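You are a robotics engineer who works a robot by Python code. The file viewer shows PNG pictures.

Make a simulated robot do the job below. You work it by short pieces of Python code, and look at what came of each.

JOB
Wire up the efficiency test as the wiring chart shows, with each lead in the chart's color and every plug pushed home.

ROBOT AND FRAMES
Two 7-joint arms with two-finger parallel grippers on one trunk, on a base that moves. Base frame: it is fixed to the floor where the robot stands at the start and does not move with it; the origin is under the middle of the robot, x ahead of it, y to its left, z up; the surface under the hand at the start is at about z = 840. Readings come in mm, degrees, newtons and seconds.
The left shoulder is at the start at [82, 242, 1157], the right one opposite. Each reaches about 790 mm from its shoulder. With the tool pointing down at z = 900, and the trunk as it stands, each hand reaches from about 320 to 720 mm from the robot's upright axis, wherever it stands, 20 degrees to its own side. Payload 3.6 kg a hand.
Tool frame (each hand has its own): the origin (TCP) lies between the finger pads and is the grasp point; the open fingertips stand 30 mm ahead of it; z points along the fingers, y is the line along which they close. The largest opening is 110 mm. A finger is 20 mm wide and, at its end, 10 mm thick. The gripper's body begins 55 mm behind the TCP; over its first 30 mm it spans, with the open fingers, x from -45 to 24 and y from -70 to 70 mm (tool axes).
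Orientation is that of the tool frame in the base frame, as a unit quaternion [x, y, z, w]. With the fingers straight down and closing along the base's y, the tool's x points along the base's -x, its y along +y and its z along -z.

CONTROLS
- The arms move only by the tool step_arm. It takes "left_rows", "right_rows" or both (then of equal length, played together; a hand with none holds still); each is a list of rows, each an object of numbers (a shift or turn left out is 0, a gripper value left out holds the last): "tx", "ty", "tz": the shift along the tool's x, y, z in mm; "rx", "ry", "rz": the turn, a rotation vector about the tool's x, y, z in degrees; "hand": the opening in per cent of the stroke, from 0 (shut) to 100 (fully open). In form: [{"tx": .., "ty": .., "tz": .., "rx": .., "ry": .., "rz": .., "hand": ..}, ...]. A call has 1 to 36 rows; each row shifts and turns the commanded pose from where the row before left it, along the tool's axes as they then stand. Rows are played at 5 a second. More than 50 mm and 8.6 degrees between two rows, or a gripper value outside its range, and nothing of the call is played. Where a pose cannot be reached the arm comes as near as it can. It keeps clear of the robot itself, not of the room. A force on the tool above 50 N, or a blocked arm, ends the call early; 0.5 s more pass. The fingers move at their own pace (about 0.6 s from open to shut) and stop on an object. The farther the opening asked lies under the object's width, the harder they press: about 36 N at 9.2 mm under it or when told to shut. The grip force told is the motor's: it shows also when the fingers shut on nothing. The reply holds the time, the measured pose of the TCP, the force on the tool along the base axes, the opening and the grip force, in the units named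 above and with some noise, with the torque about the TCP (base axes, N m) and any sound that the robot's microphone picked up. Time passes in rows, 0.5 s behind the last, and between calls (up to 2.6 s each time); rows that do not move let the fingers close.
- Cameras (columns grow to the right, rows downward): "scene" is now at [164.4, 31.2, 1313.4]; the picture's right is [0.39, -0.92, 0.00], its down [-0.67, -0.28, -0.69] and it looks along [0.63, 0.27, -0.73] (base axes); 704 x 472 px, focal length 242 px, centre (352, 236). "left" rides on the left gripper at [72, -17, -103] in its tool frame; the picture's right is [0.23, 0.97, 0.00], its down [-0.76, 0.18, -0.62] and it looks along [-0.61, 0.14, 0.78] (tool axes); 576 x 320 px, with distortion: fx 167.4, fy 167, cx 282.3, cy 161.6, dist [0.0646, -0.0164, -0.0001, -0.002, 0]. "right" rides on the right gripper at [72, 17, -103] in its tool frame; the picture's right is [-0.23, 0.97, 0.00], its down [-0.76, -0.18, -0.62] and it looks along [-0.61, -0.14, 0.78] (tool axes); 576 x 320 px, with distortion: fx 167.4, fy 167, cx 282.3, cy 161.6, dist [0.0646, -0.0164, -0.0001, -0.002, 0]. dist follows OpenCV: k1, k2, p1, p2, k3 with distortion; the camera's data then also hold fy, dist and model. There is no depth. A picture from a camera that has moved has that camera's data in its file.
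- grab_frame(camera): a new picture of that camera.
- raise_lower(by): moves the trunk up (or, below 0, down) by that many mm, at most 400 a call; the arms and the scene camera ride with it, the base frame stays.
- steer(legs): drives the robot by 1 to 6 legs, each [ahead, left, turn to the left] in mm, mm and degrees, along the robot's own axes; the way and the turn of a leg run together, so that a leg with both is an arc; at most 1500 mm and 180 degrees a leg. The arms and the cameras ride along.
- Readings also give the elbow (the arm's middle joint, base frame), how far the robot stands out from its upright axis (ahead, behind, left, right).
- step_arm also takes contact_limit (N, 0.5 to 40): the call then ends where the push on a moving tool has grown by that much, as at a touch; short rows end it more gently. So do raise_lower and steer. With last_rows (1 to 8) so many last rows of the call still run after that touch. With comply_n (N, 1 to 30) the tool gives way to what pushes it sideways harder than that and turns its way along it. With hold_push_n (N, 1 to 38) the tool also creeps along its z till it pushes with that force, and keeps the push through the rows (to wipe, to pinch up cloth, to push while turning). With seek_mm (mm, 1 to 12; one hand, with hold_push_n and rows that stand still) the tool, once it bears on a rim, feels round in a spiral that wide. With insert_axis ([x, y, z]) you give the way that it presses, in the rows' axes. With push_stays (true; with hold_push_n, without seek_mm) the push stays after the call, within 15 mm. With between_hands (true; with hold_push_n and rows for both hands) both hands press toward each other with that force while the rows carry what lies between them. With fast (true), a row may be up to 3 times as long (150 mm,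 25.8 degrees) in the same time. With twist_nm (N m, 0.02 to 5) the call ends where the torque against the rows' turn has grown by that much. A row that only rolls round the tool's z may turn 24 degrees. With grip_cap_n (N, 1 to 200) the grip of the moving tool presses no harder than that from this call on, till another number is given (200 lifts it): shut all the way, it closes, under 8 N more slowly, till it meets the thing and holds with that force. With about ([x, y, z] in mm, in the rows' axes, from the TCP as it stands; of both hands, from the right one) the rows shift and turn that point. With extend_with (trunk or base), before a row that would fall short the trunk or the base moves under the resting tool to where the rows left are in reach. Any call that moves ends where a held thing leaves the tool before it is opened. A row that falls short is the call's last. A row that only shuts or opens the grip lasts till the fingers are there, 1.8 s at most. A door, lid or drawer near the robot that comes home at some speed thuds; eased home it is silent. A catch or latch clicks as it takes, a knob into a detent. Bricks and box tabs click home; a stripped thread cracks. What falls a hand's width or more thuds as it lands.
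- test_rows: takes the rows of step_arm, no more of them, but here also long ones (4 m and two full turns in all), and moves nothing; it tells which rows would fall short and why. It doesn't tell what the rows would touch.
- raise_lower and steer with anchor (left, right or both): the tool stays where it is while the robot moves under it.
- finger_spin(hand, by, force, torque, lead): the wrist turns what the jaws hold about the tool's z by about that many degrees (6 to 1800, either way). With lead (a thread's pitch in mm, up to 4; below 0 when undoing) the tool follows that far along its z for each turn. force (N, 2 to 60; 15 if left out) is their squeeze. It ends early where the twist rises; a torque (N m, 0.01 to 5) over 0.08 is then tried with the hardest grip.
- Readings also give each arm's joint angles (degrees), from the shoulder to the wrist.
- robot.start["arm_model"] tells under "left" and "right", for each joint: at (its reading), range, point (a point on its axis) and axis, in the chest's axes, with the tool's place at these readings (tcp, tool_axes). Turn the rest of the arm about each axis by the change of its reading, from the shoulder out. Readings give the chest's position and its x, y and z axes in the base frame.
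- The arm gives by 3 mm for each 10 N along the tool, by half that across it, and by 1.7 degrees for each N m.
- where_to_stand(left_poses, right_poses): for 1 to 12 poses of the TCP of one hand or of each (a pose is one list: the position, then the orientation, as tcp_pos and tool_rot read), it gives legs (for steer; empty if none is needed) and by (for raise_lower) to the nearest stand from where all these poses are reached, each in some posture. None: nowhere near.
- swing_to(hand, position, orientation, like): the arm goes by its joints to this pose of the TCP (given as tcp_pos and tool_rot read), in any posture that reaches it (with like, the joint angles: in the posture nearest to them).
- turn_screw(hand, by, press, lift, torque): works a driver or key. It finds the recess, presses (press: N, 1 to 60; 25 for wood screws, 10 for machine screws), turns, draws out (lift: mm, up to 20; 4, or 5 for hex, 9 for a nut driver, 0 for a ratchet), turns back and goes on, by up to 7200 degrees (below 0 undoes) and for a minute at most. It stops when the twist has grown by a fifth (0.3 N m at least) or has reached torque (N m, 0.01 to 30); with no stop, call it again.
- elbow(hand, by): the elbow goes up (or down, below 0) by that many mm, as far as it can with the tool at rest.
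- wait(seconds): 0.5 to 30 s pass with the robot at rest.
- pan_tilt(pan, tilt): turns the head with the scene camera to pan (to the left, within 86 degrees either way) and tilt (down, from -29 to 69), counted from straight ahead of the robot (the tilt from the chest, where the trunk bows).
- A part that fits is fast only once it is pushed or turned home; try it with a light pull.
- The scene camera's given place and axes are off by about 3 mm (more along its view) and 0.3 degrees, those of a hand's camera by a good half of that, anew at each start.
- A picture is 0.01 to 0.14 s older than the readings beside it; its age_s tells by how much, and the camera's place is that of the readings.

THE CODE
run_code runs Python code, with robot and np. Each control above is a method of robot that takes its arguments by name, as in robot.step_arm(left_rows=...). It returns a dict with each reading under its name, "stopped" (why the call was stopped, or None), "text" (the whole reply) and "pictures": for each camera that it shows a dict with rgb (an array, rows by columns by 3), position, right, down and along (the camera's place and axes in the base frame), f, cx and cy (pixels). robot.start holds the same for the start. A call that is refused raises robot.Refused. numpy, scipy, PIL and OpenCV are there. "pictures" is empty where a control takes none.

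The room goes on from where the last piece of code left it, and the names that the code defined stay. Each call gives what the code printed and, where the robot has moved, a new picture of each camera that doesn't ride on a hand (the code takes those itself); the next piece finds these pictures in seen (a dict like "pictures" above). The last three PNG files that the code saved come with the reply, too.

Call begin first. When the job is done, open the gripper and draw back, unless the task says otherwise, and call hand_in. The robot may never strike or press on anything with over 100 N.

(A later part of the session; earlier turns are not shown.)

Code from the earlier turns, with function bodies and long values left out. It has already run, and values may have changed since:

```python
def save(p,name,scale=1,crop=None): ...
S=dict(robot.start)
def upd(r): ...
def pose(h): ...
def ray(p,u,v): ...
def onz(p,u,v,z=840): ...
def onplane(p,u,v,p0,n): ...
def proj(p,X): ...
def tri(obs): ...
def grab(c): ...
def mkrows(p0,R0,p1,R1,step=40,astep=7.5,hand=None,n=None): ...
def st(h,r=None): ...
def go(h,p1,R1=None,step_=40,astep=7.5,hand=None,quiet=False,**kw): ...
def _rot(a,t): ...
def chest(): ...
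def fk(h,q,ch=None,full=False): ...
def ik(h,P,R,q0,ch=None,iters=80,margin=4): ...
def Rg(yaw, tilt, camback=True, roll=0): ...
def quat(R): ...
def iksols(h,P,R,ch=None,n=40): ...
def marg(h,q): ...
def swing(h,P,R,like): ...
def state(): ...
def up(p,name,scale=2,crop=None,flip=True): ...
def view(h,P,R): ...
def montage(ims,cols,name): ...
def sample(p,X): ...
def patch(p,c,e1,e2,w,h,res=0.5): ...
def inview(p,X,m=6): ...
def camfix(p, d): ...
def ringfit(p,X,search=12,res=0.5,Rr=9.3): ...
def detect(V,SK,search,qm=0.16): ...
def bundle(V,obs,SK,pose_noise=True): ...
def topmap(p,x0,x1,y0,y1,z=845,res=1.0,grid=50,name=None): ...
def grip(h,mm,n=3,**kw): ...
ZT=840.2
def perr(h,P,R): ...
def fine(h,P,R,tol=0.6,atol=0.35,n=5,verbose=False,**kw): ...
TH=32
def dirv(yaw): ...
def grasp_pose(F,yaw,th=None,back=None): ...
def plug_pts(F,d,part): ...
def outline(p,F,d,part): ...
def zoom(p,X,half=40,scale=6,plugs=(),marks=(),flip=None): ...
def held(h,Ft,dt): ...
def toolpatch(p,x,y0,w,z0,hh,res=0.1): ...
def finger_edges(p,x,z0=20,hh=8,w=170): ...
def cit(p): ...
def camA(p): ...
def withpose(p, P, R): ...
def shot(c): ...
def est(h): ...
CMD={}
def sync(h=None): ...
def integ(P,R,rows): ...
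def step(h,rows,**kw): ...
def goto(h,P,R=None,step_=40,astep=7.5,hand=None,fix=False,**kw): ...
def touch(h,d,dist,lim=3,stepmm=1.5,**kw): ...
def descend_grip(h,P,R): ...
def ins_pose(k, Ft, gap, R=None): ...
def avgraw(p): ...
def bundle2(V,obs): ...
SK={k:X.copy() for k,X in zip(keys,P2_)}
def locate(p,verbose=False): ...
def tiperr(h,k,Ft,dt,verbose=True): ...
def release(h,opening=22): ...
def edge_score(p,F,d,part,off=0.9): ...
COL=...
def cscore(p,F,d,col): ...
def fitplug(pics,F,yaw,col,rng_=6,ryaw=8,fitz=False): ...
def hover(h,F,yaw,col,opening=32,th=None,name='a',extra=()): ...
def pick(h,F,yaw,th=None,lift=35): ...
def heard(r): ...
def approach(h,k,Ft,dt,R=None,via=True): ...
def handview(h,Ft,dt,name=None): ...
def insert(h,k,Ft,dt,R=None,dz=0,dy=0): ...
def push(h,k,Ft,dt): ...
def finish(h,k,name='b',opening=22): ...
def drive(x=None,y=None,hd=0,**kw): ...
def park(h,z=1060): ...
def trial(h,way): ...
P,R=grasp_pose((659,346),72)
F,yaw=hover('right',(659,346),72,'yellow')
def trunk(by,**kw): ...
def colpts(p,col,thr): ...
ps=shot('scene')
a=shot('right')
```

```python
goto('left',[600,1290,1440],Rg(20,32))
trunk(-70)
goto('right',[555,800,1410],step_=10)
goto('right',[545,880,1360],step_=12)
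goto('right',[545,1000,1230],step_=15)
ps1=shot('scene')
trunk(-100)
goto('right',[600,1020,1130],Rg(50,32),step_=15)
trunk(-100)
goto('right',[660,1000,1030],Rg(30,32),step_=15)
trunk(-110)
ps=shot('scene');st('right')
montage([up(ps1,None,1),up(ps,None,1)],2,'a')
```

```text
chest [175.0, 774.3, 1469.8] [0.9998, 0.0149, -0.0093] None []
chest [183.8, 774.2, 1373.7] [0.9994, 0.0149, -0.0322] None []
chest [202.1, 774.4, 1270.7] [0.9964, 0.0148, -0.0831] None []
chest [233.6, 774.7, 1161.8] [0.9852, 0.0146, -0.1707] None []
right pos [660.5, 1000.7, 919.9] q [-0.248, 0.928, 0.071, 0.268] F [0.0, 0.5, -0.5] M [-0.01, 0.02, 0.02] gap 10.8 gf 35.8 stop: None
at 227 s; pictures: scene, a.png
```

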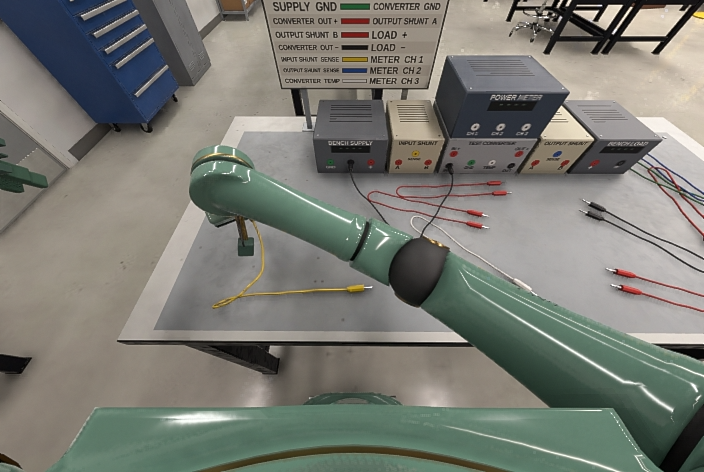

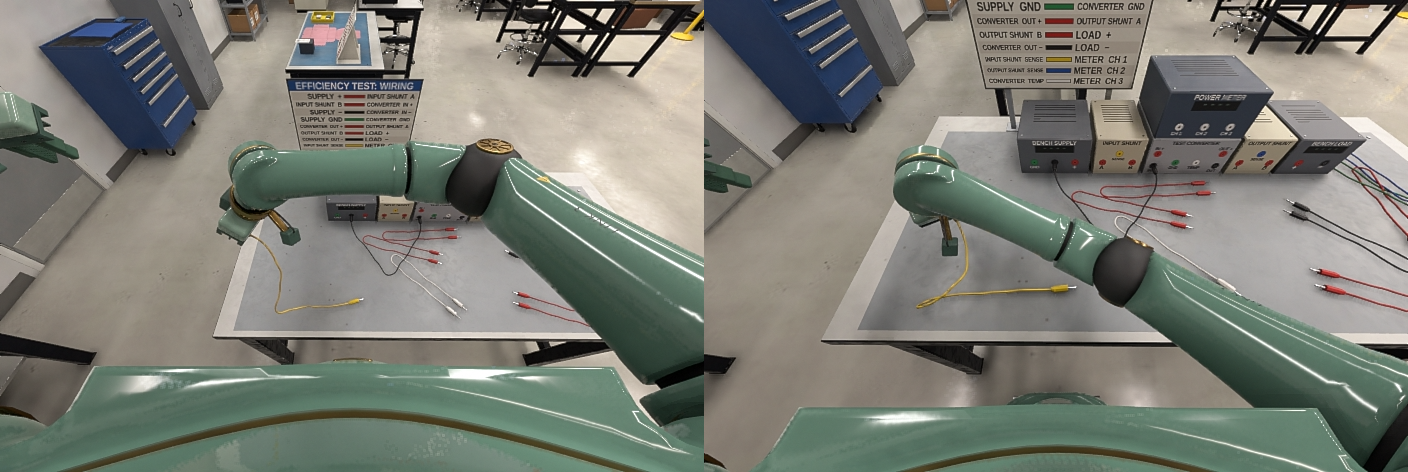

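```python
def setdown(h,F,yaw,opening=32):
    P,R=grasp_pose(F,yaw)
    if not goto(h,P+[0,0,30],R,step_=15): return False
    goto(h,P+[0,0,6],R,step_=10);touch(h,[0,0,-1],9,lim=2.5,stepmm=1);grip(h,opening,3)
    p0,R0=CMD[h];goto(h,p0+[0,0,60],R0,step_=15);return True
print(setdown('right',(755,1000),30))
park('right');park('left')
ps=shot('scene');topmap(ps,420,900,550,1150,res=0.9,name='a')
drive(170,194)
goto('left',[640,620,1060],Rg(0,32))
goto('right',[700,130,980],Rg(53,32))
F,yaw=hover('right',(735,204),55,'black',name='b')
```

```text
True
base [165.7, 198.2, -0.3] None []
plug [735 204] 55 -> [730.39 204.25 845.8 ] 54.5 -> [730.1  204.05 845.8 ] 54.4 score 4.9
at 250 s; pictures: scene, a.png, b.png
```

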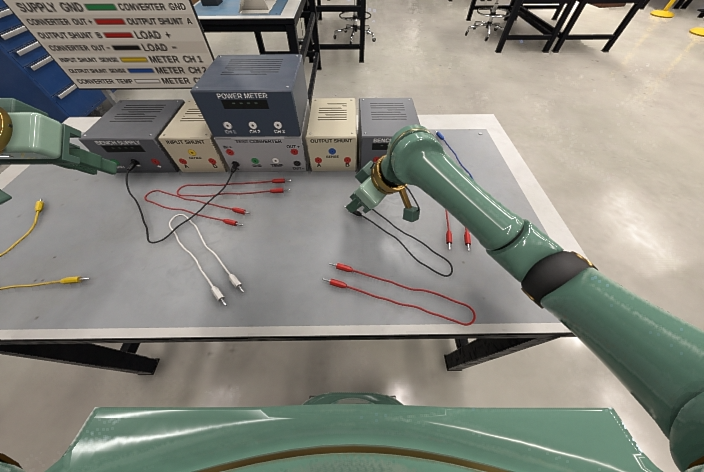

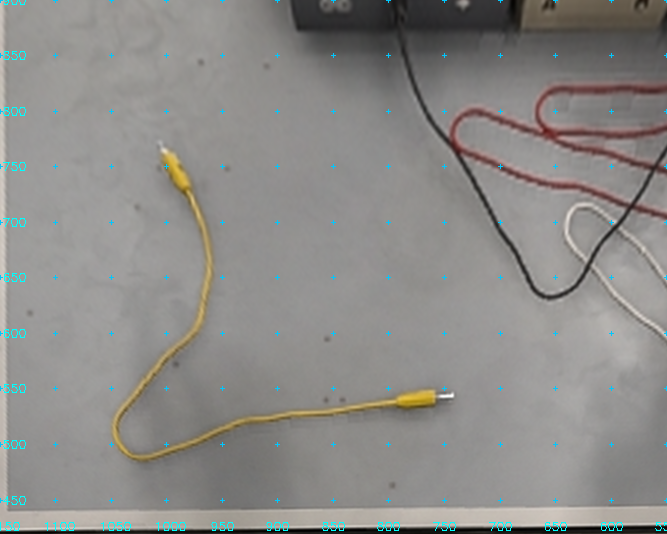

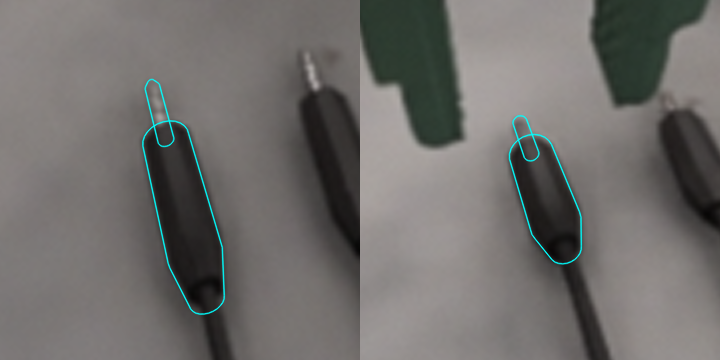

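```python
def corner_pose(C,yaw,th=TH):
    R=Rg(yaw,th);return np.array(C,float)-R@np.array([10,0,30.]),R
goto('right',[660,130,960])
goto('left',*corner_pose([815,400,ZT+45],0),hand=8/1.1)
a=locate(shot('left'),True)
Fn,yn,s=fitplug([a],(798,383),-87,'red');print(Fn,yn,s)
Ff,yf,s=fitplug([a],(836,385),-85,'red');print(Ff,yf,s)
zoom(a,Fn+[10,15,0],half=70,scale=4,plugs=[(Fn,dirv(yn)),(Ff,dirv(yf))]).save('a.png')
```

```text
left pos [802.6, 404.0, 920.4] q [-0.001, 0.962, 0.001, 0.273] F [0.0, -0.5, -0.6] M [0.0, -0.03, 0.01] gap 7.4 gf 0.1 stop: None
['left hand out of reach, approached as far as the arm can: row 8 (row 8: joint 1, 2 at its end (1 is at the shoulder); short by 12.0 mm and 0.0 degrees)']
located by ['iA', 'iB', 'cIP', 'cOP', 'cOM', 'oA', 'oS', 'oB'] shift [-1.06  0.61 -1.27] res 0.1
[797.68 381.44 845.8 ] -86.88670118252962 3.9103153187612665
[836.34 383.51 845.8 ] -87.93097257697302 3.8341014139581113
at 253 s; pictures: scene, a.png
```

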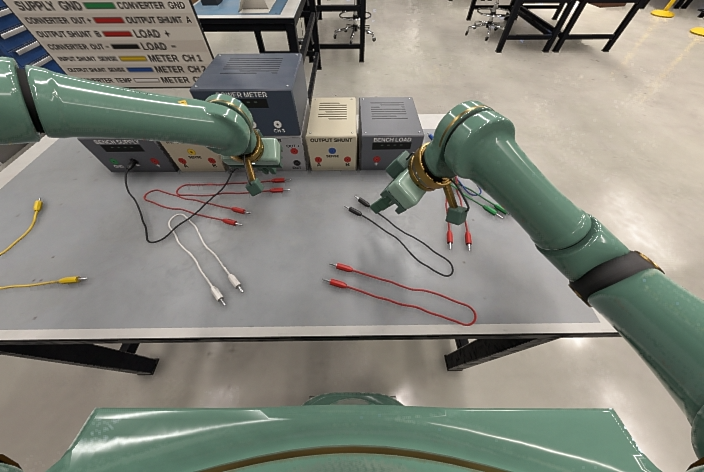

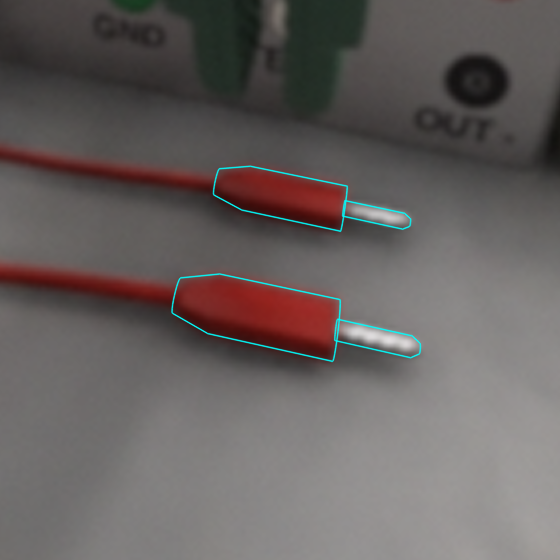

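```python
print(S['left_joint angles'],S['left_elbow'],S['right_joint angles'],S['right_elbow'])
def good_q(h,P,R,ch=None):
    best=None
    for q0 in([83,24,-83,70,74,-77,74],[70,50,-70,100,100,-95,74],[60,20,-55,90,70,-90,60],[80,10,-80,90,80,-80,20],[80,60,-80,110,120,-100,-20]):
        q,ok=ik(h,np.array(P,float),R,q0,ch)
        if ok and q[5]<0:
            sc=min(marg(h,q),35)-0.1*abs(q[0]-80)
            if best is None or sc>best[0]: best=(sc,q)
    return None if best is None else best[1]
print(good_q('left',*CMD['left']))
```

```text
[-65.3, 147.0, 53.6, 91.8, 82.8, -54.4, 87.1] [519.9, 588.3, 1212.0] [58.2, 28.1, -46.4, 116.2, 91.4, -109.3, 44.8] [471.2, -171.6, 983.8]
[ 77.83  37.67 -71.85  91.36  73.83 -88.7   79.05]
at 253 s; pictures: none, as the robot has not moved
```

```python
def repost(h,P=None,R=None):
    p0,R0=CMD[h];P=p0 if P is None else np.array(P,float);R=R0 if R is None else R
    q=good_q(h,P,R)
    qs=np.array(S[h+'_joint angles']);tr=np.array([fk(h,qs+(q-qs)*t)[0] for t in np.linspace(0,1,21)])
    print('target',q,'path box',tr.min(0),tr.max(0))
    try: swing(h,P,R,q);state();sync(h);return True
    except robot.Refused as e: print(e);return False
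goto('left',[740,470,1000],Rg(0,32));goto('left',[640,600,1100],Rg(0,32));print(S['left_joint angles'])
repost('left',[690,560,1080])
```

```text
goto off [ 1.48 -5.55  1.19]
[-22.4, 95.4, 49.9, 120.8, 111.3, -90.7, 63.1]
target [  86.62   71.55  -58.22  115.43  104.84 -102.27   72.79] path box [ 630.44  560.   1061.91] [ 690.    640.23 1099.17]
left pos [689.2, 561.3, 1080.2] q [0.0, 0.961, -0.002, 0.276] F [-0.1, 0.1, 0.3] M [0.05, 0.01, -0.03] gap 7.4 gf 0.0 stop: None
[84.1, 71.1, -56.0, 115.3, 104.5, -102.8, 72.7]
at 260 s; pictures: scene
```

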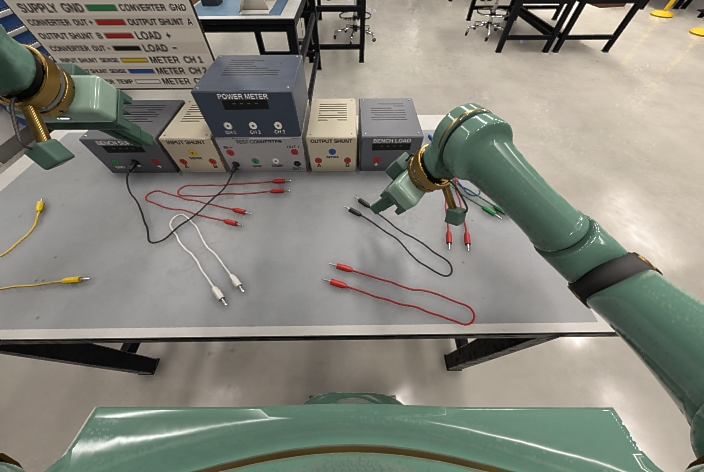

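```python
def sweep(h,C0,C1,yaw=0,zc=1.6):
    if not goto(h,*corner_pose([C0[0],C0[1],ZT+25],yaw),step_=25,fix=True): return False
    if not goto(h,*corner_pose([C0[0],C0[1],ZT+zc],yaw),step_=4,contact_limit=5): return False
    ok=goto(h,*corner_pose([C1[0],C1[1],ZT+zc],yaw),step_=5,contact_limit=6)
    p0,R0=CMD[h];goto(h,p0+[0,0,30]+4*dirv(yaw),R0,step_=10);return ok
goto('left',*corner_pose([800,404,ZT+60],0))
if sweep('left',(812.5,404),(750,400)):
    print(sweep('left',(851.5,405),(787,401)))
goto('left',[700,540,1040],Rg(0,32));print(S['left_joint angles'])
ps=shot('scene');topmap(ps,600,900,250,800,res=0.6,name='a')
```

```text
left pos [778.6, 402.4, 871.9] q [0.002, 0.961, 0.002, 0.277] F [0.0, 0.7, 1.3] M [-0.02, -0.02, -0.02] gap 7.4 gf 0.0 stop: stopped in row 8 (left hand): the force on the tool changed by as much as was asked; the commanded pose now lies on the row's line, as far along as the tool got
[]
[79.3, 68.3, -57.7, 116.5, 96.8, -98.9, 75.3]
at 270 s; pictures: scene, a.png
```

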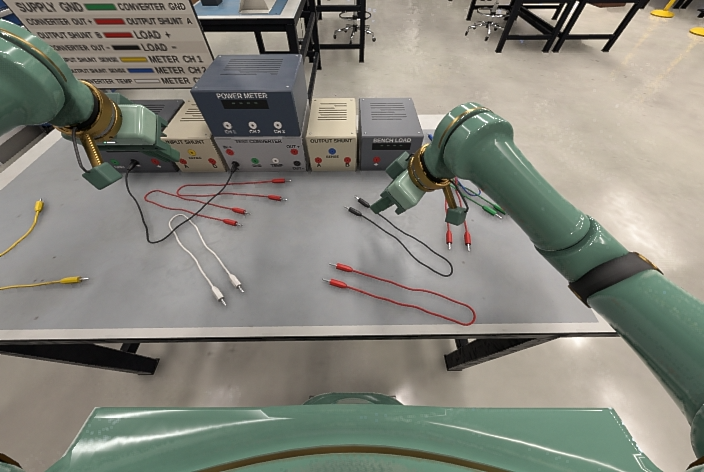

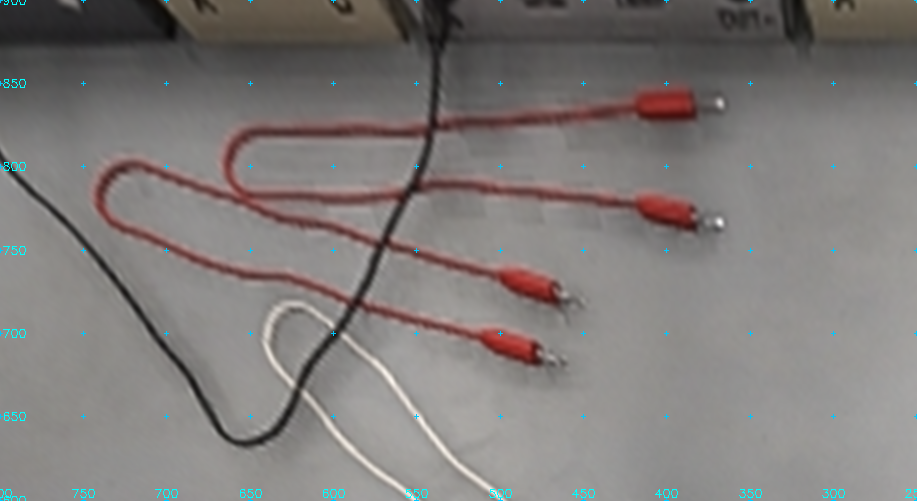

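```python
Rv=Rg(-90,0)
goto('left',[720,430,980],Rv,hand=100);print(S['left_joint angles'])
def rake(h,xface,y,dx,R=Rv):
    P=np.array([xface-55,y,ZT+32.0])
    if not goto(h,P+[0,0,30],R,step_=20,fix=True): return False
    if not goto(h,P,R,step_=5,contact_limit=5): return False
    ok=goto(h,P+[dx,0,0],R,step_=5,contact_limit=6)
    goto(h,CMD[h][0]+[3,0,0],R);goto(h,CMD[h][0]+[0,0,35],R,step_=15);return ok
print(rake('left',786,403,-36))
a=shot('left');up(a,'b',1.5)
```

```text
[86.5, 38.6, -68.0, 88.0, 125.6, -129.4, 3.2]
True
at 280 s; pictures: scene, b.png
```

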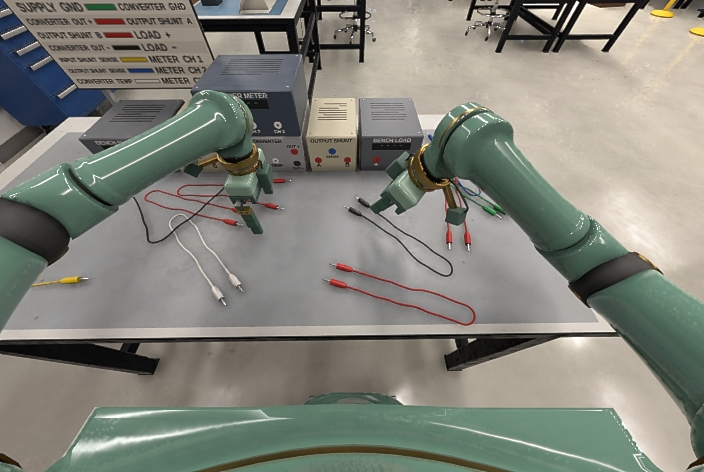

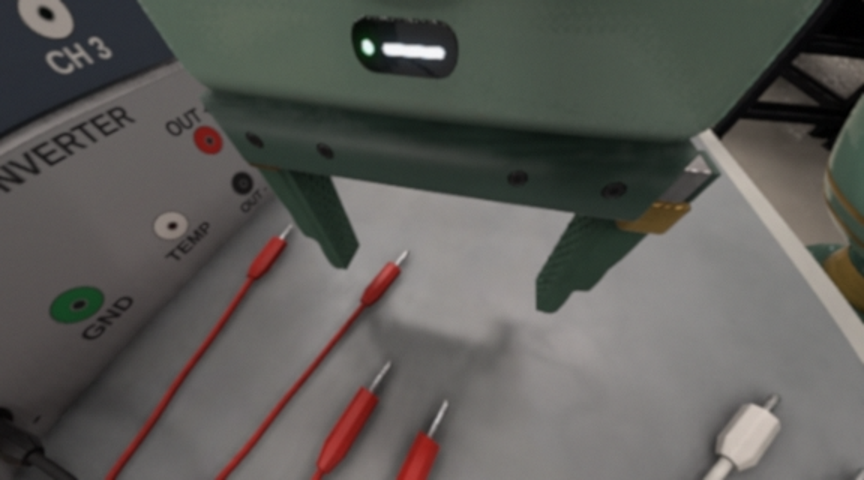

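```python
goto('left',[792,403,905],Rv,step_=8,contact_limit=4)
print(rake('left',847,403,-55))
goto('left',[700,540,1040],Rg(0,32),hand=30);print(S['left_joint angles'])
ps=shot('scene');topmap(ps,600,900,100,800,res=0.6,name='a')
```

```text
left pos [791.1, 402.5, 882.2] q [0.707, 0.707, -0.001, 0.002] F [-0.3, 0.0, 0.7] M [-0.02, 0.05, -0.01] gap 110.1 gf 0.0 stop: stopped in row 6 (left hand): the force on the tool changed by as much as was asked; the commanded pose now lies on the row's line, as far along as the tool got
[]
False
[77.0, 67.4, -54.5, 116.7, 96.8, -101.1, 76.1]
at 291 s; pictures: scene, a.png
```

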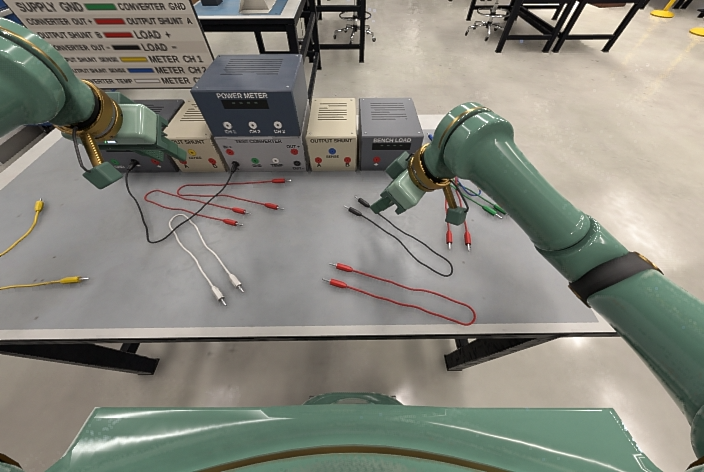

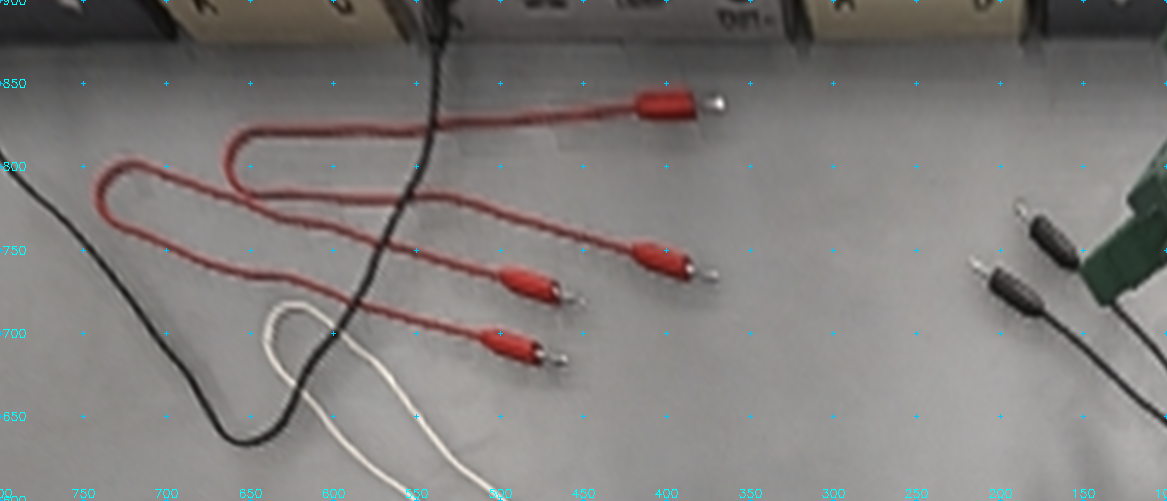

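```python
goto('left',[720,430,980],Rv,hand=100)
P=np.array([789.5,419,ZT+31.6])
goto('left',P+[-30,0,35],Rv);goto('left',P+[0,0,25],Rv,step_=8,contact_limit=4,fix=True)
if goto('left',P,Rv,step_=4,contact_limit=4):
    rows=mkrows(P,Rv,P+[-27,0,0],Rv,n=9)
    for i,w in enumerate(rows): w['hand']=(110-6*(i+1))/1.1
    r=step('left',rows+[{}]*2,contact_limit=6);st('left')
    grip('left',S['left_finger_gap']+5,2)
goto('left',CMD['left'][0]+[0,0,40],Rv,step_=15)
goto('left',[700,540,1040],Rg(0,32),hand=30);print(S['left_joint angles'])
ps=shot('scene');topmap(ps,600,900,100,800,res=0.6,name='a')
```

```text
left pos [761.9, 420.1, 870.8] q [0.706, 0.709, 0.001, -0.001] F [0.4, 0.8, 0.6] M [0.01, -0.02, 0.02] gap 55.5 gf 0.3 stop: None
[73.6, 66.4, -50.2, 116.6, 97.1, -103.3, 76.0]
at 306 s; pictures: scene, a.png
```

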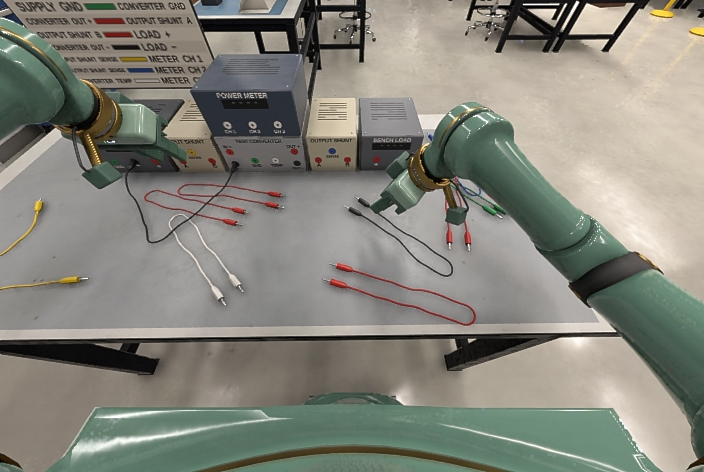

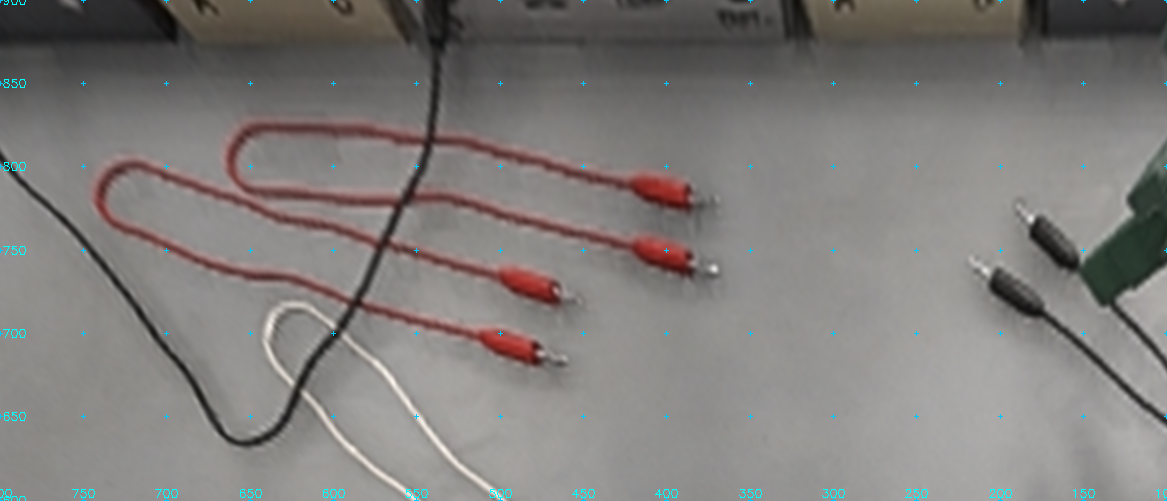

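```python
def doplug(h,F,yaw,k,via=None):
    Ft,dt=pick(h,F,yaw);HELD[h]=(Ft,dt)
    if S[h+'_finger_gap']<8 or S[h+'_finger_gap']>13: print('BAD GRIP');handview(h,Ft,dt,'b');return False
    for w in (via or []):
        if not goto(h,*w,step_=22): return False
    return plugin(h,k)
def plugin(h,k):
    Ft,dt=HELD[h]
    if not approach(h,k,Ft,dt): return False
    i1=handview(h,Ft,dt)
    if insert(h,k,Ft,dt):
        i2=finish(h,k);montage([i1,i2],2,'b');return True
    montage([i1,handview(h,Ft,dt)],2,'b');return False
HELD={}
goto('right',[700,-30,1000],Rg(40,32))
drive(170,390)
F,yaw=hover('right',(730,204),54.4,'black')
print(doplug('right',F,yaw,'cOM'))
```

```text
base [169.7, 391.5, -0.3] None []
plug [730 204] 54.4 -> [731.93 204.89 845.8 ] 54.5 -> [731.46 204.81 845.8 ] 54.5 score 5.0
right pos [713.7, 180.4, 871.6] q [-0.44, 0.855, 0.125, 0.245] F [1.7, -0.3, 1.5] M [-0.01, -0.04, 0.02] gap 10.7 gf 36.0 stop: None
touch offset [-0.63  0.16 -0.87] Ft [-12.32   0.    36.28]
located by ['iB', 'cIP', 'cG', 'oA', 'oB', 'lP', 'lM', 'm1'] shift [ 0.67  0.44 -0.65] res 0.30000000000000004
aligned [-0.    0.01 -0.1 ] gap 4.6
entry depth 6.1 [ 0.   -0.06  0.36] [-1.9, 0.4, -1.4] False []
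  d 9.8 F 2.4;  d 12.0 F 2.2;  d 13.5 F 7.5;  d 14.7 F 10.1;  d 17.1 F 8.2;  d 18.8 F 11.0 heard: snap;  d 18.9 F 15.4;  d 18.9 F 20.2;
cOM snap True depth 18.9 [ 0.   -0.19  0.53] [-20.2, -2.9, -2.2] None
True
at 340 s; pictures: scene, a.png, b.png
```

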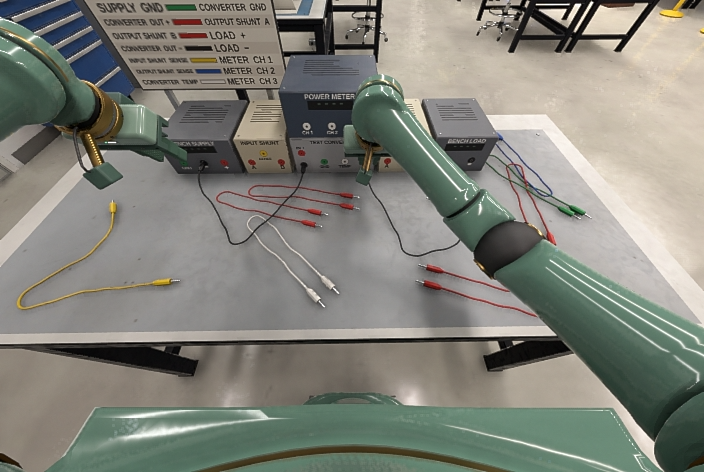

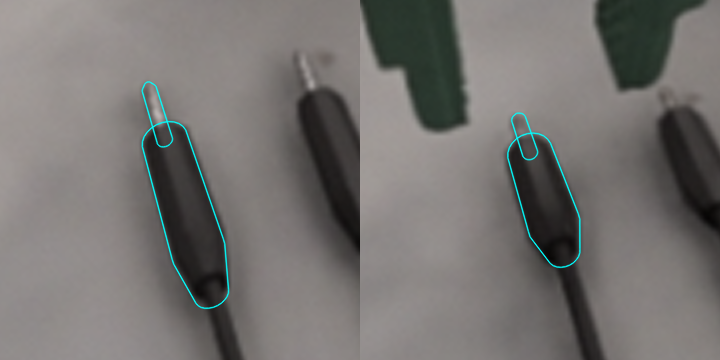

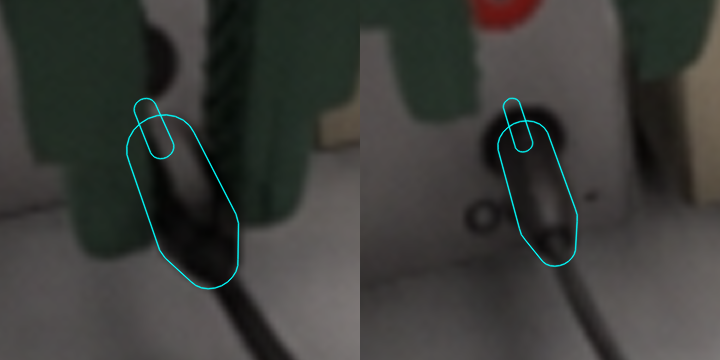

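```python
def hover(h,F,yaw,col,opening=32,th=None,name='a',rng_=6,ryaw=8):
    P,R=grasp_pose(F,yaw,th)
    if not goto(h,P+[0,0,75]+20*dirv(yaw),R,hand=opening/1.1): return None,None,0
    a=shot(h);F1,y1,s1=fitplug([a],F,yaw,col,rng_,ryaw)
    if s1<2.6:
        print('poor fit',F1,y1,s1);zoom(a,F1-10*dirv(y1),half=80,scale=3,plugs=[(F1,dirv(y1))]).save(name+'.png');return F1,y1,s1
    P,R=grasp_pose(F1,y1,th)
    if not goto(h,P+[0,0,30],R,step_=20): return None,None,0
    b=shot(h);F2,y2,s2=fitplug([a,b],F1,y1,col,2,3)
    print('plug',np.array(F),yaw,'->',F2,round(y2,1),'score %.1f'%s2,S[h+'_joint angles'])
    montage([zoom(p,F2-10*dirv(y2),half=45,scale=4,plugs=[(F2,dirv(y2))]) for p in(a,b)],2,name)
    return F2,y2,s2
F,yaw,sc=hover('right',(762,180),52,'black')
if sc>3.3: print(doplug('right',F,yaw,'lM'))
```

```text
plug [762 180] 52 -> [762.88 180.77 845.8 ] 54.7 score 4.6 [47.3, 34.9, -25.7, 93.3, 94.3, -102.1, 4.3]
right pos [744.0, 158.8, 870.6] q [-0.44, 0.855, 0.128, 0.245] F [1.3, 0.9, 1.2] M [0.0, -0.01, -0.03] gap 10.7 gf 36.5 stop: None
touch offset [-1.28  2.05 -0.45] Ft [-10.99   0.    36.06]
located by ['oA', 'oS', 'oB', 'lP'] shift [-0.37  0.81 -0.3 ] res 0.08000000000000002
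aligned [-0.    0.01 -0.19] gap 4.9
entry depth 4.8 [ 0.   -0.01 -0.04] [-2.7, 1.3, -0.6] False []
  d 7.5 F 3.4;  d 10.2 F 3.9;  d 12.2 F 8.6;  d 12.9 F 10.3;  d 14.6 F 7.7;  d 17.0 F 10.3 heard: snap;  d 16.8 F 16.2;
lM snap True depth 16.8 [ 0.   -0.01  0.06] [-16.2, 2.2, -0.3] None
True
at 367 s; pictures: scene, a.png, b.png
```

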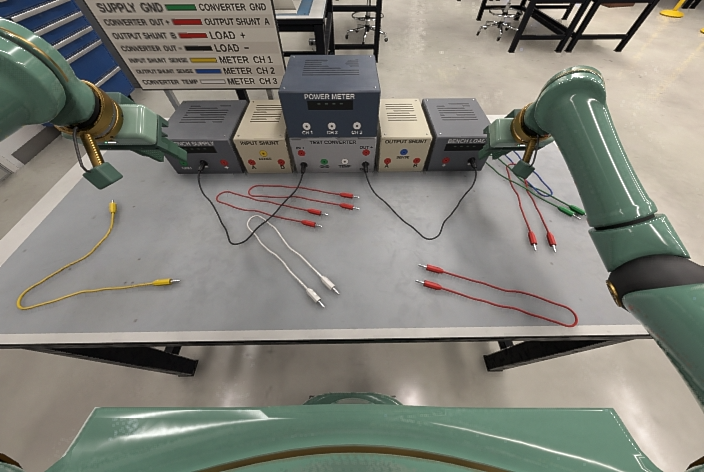

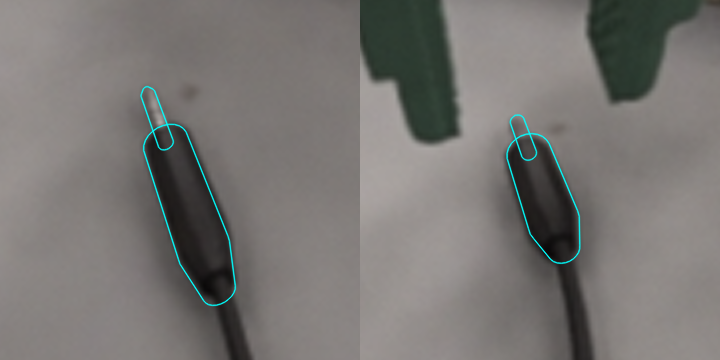

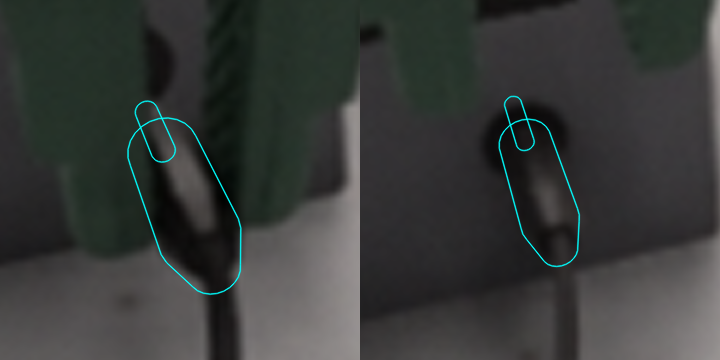

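```python
def park(h,z=1050):
    bx,by,_=S['robot x, y, heading'];p0,R0=CMD[h]
    if p0[2]<z-40: goto(h,[p0[0]-(25 if p0[0]>780 else 0),p0[1],min(z,p0[2]+80)],R0)
    ok=goto(h,[bx+540,by+(350 if h=='left' else -350),z],Rg(0,32))
    q=S[h+'_joint angles']
    if q[0]<35 or q[0]>125 or q[1]>85: print('posture',h,q);repost(h)
    return ok
park('right');park('left')
drive(192,130)
P,R=grasp_pose((781,385),-100)
print(trial('left',[(P+[0,0,100],R),(P,R)]))
goto('left',P+[-20,0,130],R)
F,yaw,sc=hover('left',(780,385),-100,'red')
```

```text
base [189.5, 128.5, -0.4] None []
every row is in reach
plug [780 385] -100 -> [778.46 382.88 845.8 ] -102.8 score 4.1 [70.4, 34.6, -44.4, 54.3, 128.6, -121.4, -49.1]
at 378 s; pictures: scene, a.png
```

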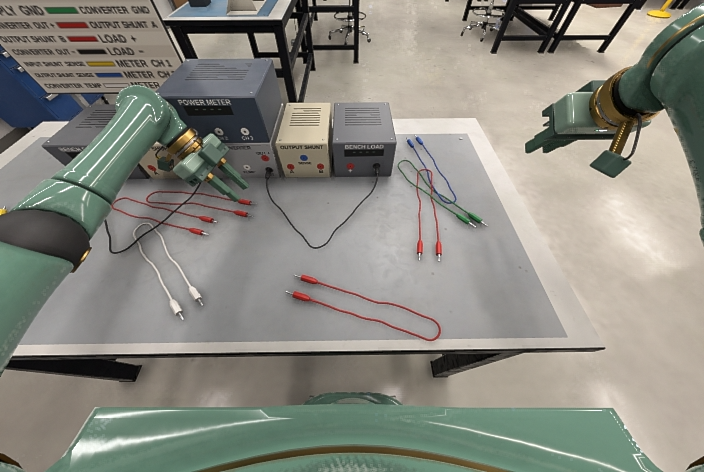

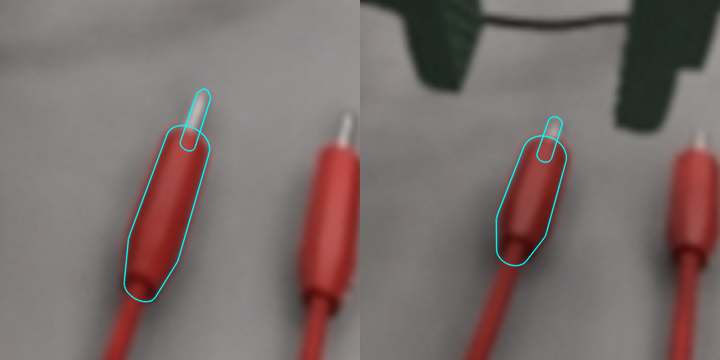

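```python
print(doplug('left',F,yaw,'oB',via=[([775,290,935],Rg(-85,32)),([785,215,935],Rg(-10,32))]))
goto('left',[740,420,1040],Rg(-30,32))
ps=shot('scene');topmap(ps,550,900,0,800,res=0.7,name='a')
```

```text
left pos [784.9, 411.1, 871.2] q [0.752, 0.598, -0.216, 0.172] F [0.1, 1.1, 2.2] M [-0.02, 0.01, -0.01] gap 10.8 gf 36.0 stop: None
touch offset [ 0.8  -0.08  0.39] Ft [-11.49   0.    37.29]
located by ['cG', 'cOP', 'oA', 'lP', 'm1', 'm2'] shift [-0.52 -0.6  -1.11] res 0.13999999999999999
aligned [ 0.   -0.08  0.97] gap 5.5
entry depth 7.1 [-0.    0.06  0.28] [-0.2, 1.3, -2.7] True []
  d 9.0 F 2.9;  d 12.5 F 3.2;  d 13.7 F 6.3;  d 15.1 F 11.0;  d 16.7 F 9.9;  d 18.6 F 9.4 heard: snap;  d 19.3 F 12.1;  d 19.5 F 16.7;
oB snap True depth 19.5 [-0.    0.17  0.56] [-16.7, 3.1, -3.2] None
True
at 410 s; pictures: scene, b.png, a.png
```

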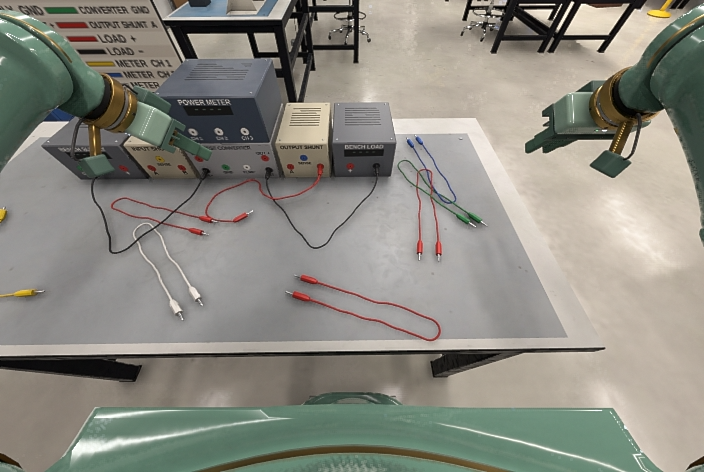

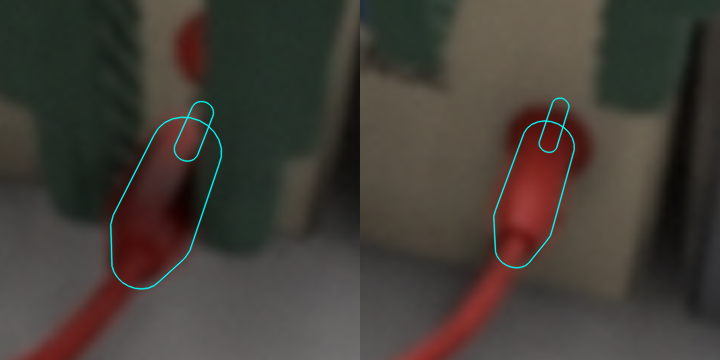

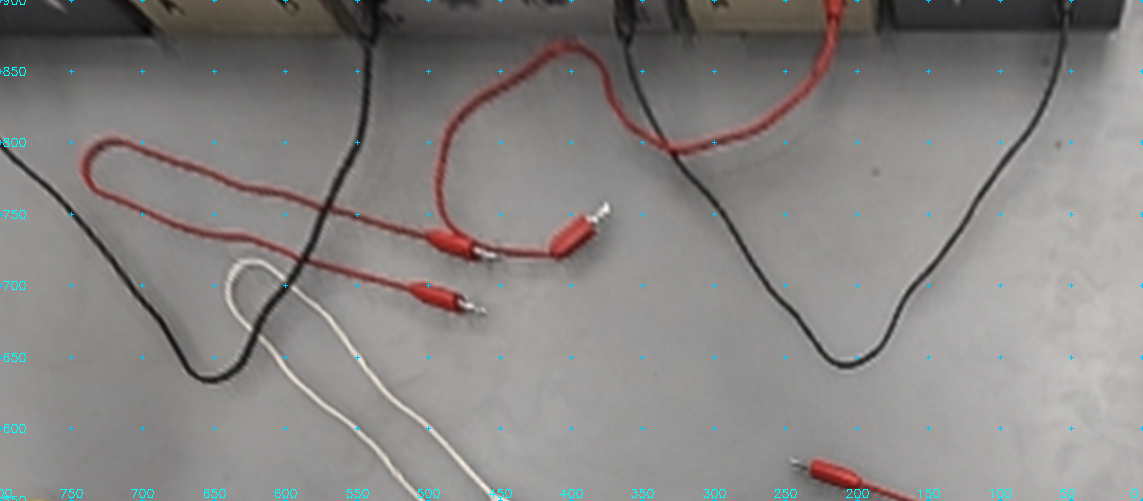

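```python
F,yaw,sc=hover('left',(743,386),-50,'red')
if sc>3.3: print(doplug('left',F,yaw,'lP',via=[([650,300,935],Rg(-90,32)),([640,120,935],Rg(-70,32)),([760,110,935],Rg(-10,32))]))
goto('left',[740,420,1040],Rg(-30,32))
ps=shot('scene');topmap(ps,500,900,0,800,res=0.8,name='c')
```

```text
plug [743 386] -50 -> [743.11 383.93 845.8 ] -49.9 score 4.2 [42.5, 54.5, -31.9, 105.1, 98.1, -85.5, 5.7]
left pos [724.2, 407.3, 871.0] q [0.404, 0.871, -0.117, 0.254] F [1.7, 0.4, 2.2] M [-0.01, -0.06, 0.02] gap 10.7 gf 35.9 stop: None
touch offset [-0.25  0.32  0.1 ] Ft [-11.72   0.    37.27]
located by ['cOP', 'oA', 'oS', 'm2', 'm3'] shift [-0.79  0.02 -0.98] res 0.1
aligned [ 0.   -0.43 -0.05] gap 6.8
entry depth 7.1 [ 0.   -0.36  0.21] [-2.9, 0.7, -2.6] False []
  d 9.5 F 3.2;  d 12.1 F 2.6;  d 13.7 F 7.1;  d 15.1 F 11.9;  d 17.3 F 8.5;  d 17.8 F 9.9 heard: snap;  d 19.5 F 10.3;  d 19.6 F 13.7;  d 19.2 F 19.7;
lP snap True depth 19.2 [-0.    0.09  0.49] [-19.7, 3.5, -4.6] None
True
at 447 s; pictures: scene, a.png, b.png, c.png
```

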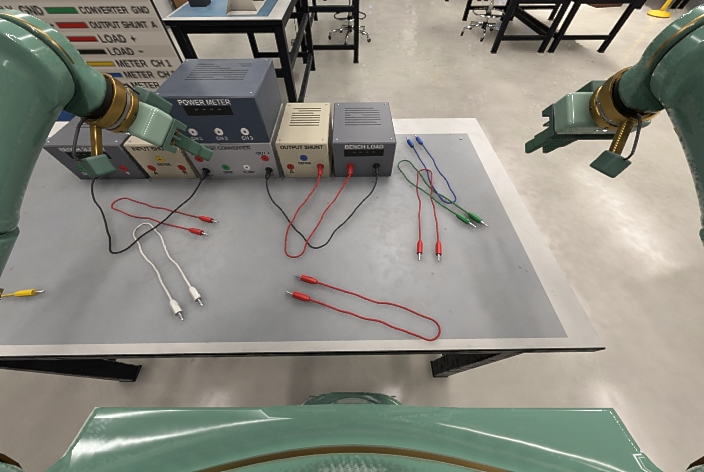

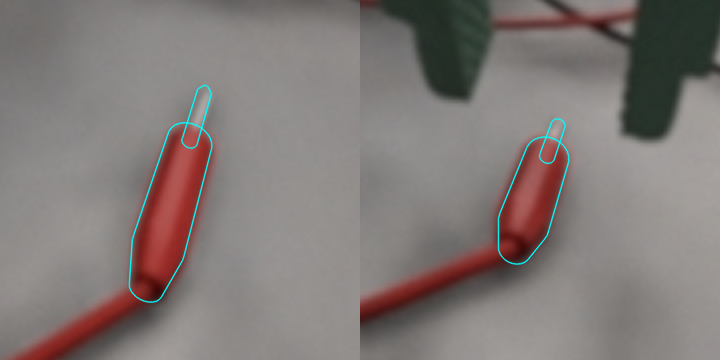

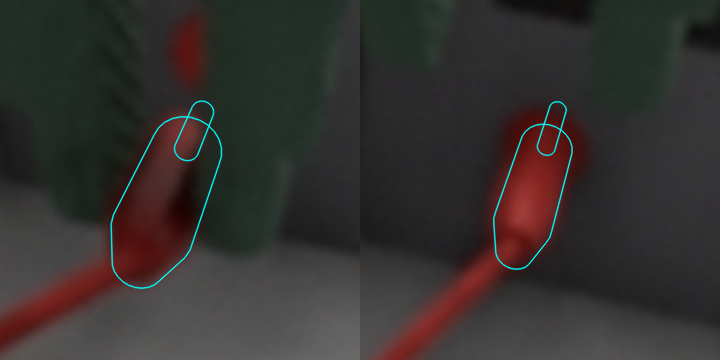

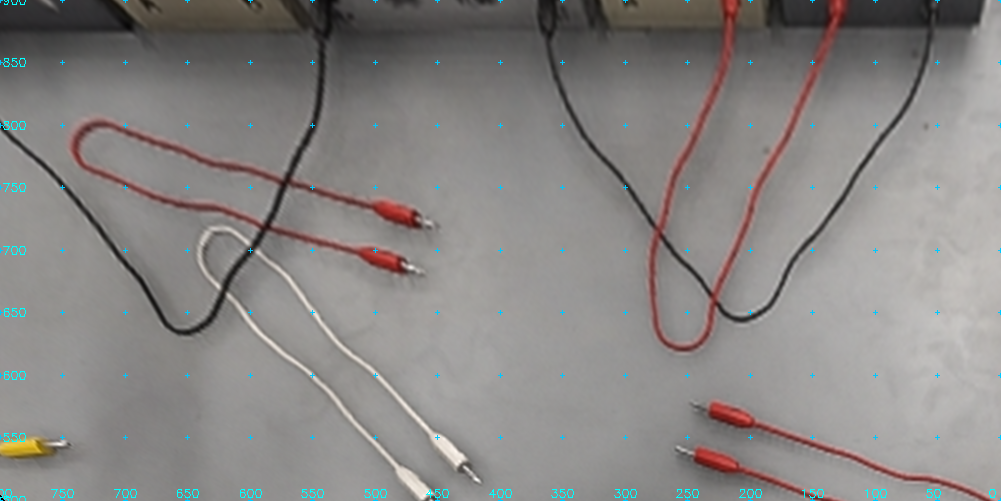

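```python
drive(190,220)
P,R=grasp_pose((724,465),-105)
goto('left',P+[-10,0,130],R)
F,yaw,sc=hover('left',(724,465),-105,'red')
if sc>3.3: print(doplug('left',F,yaw,'cOP',via=[([750,400,945],Rg(-85,32)),([775,350,955],Rg(-10,32))]))
goto('left',[720,560,1050],Rg(-30,32))
ps=shot('scene');topmap(ps,500,900,100,800,res=0.8,name='c')
```

```text
base [197.8, 222.4, -0.2] None []
plug [724 465] -105 -> [721.48 462.51 845.8 ] -106.7 score 3.9 [55.5, 35.2, -26.7, 75.5, 130.9, -136.6, -32.5]
left pos [728.7, 491.1, 870.9] q [0.771, 0.574, -0.219, 0.167] F [0.9, -0.4, 1.1] M [-0.03, -0.05, 0.01] gap 10.6 gf 36.2 stop: None
touch offset [-0.47  1.19 -0.42] Ft [-12.7    0.    37.09]
located by ['iB', 'cIP', 'cG', 'oA', 'oS'] shift [-0.73  0.18 -0.7 ] res 0.04000000000000001
aligned [ 0.   -0.2  -0.37] gap 4.6
entry depth 1.4 [ 0.   -0.01 -1.25] [-2.8, 0.9, -1.0] True []
NOT IN
False
at 473 s; pictures: scene, a.png, b.png, c.png
```

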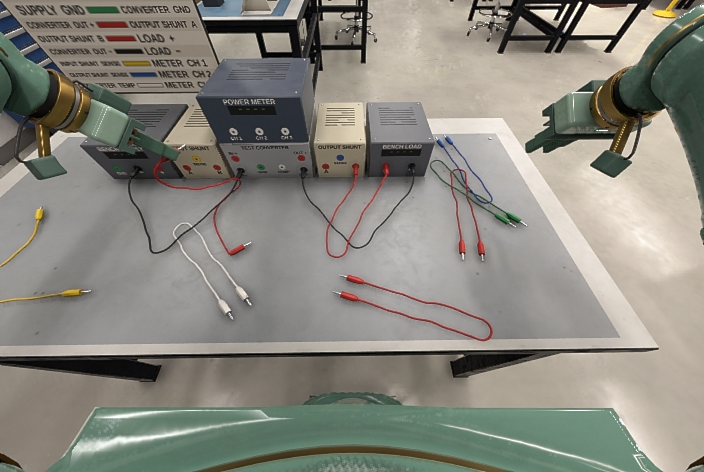

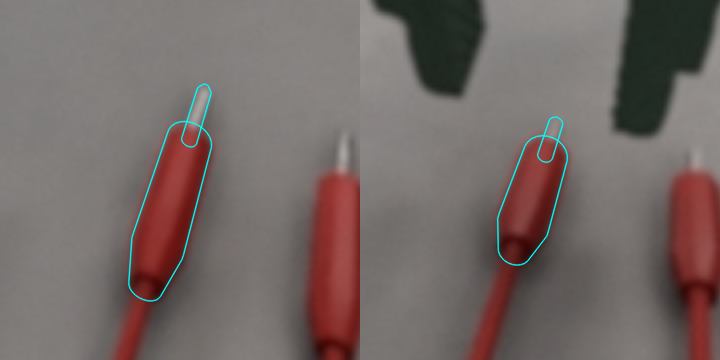

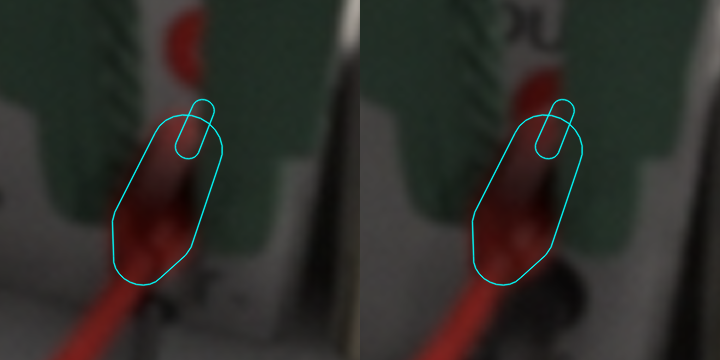

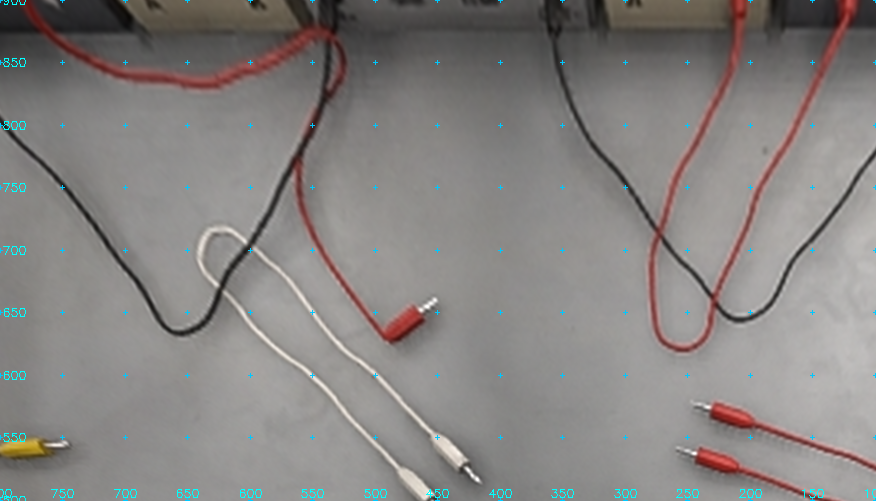

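```python
Ft,dt=HELD['left']
goto('left',[760,380,970],Rg(-20,32),step_=20)
approach('left','cOP',Ft,dt)
goto('right',[760,120,990],Rg(25,40),hand=100);goto('right',[805,180,945],Rg(28,40))
def sideview(ho,h,k,name='b'):
    Ft,dt=HELD[h];o=locate(shot(ho));a=locate(shot(h));Fh,dh=a['tcp']+a['R']@Ft,a['R']@dt
    montage([zoom(o,Fh,half=30,scale=8,plugs=[(Fh,dh)],marks=[SK[k]]),zoom(o,Fh,half=30,scale=8),zoom(a,Fh-10*dh,half=30,scale=8,plugs=[(Fh,dh)])],3,name);return o,a
o,a=sideview('right','left','cOP');st('left')
```

```text
left pos [810.2, 348.1, 933.4] q [-0.005, 0.961, 0.001, 0.276] F [-0.8, 0.2, 0.3] M [0.03, -0.03, -0.01] gap 10.6 gf 36.1 stop: None
at 480 s; pictures: scene, b.png
```

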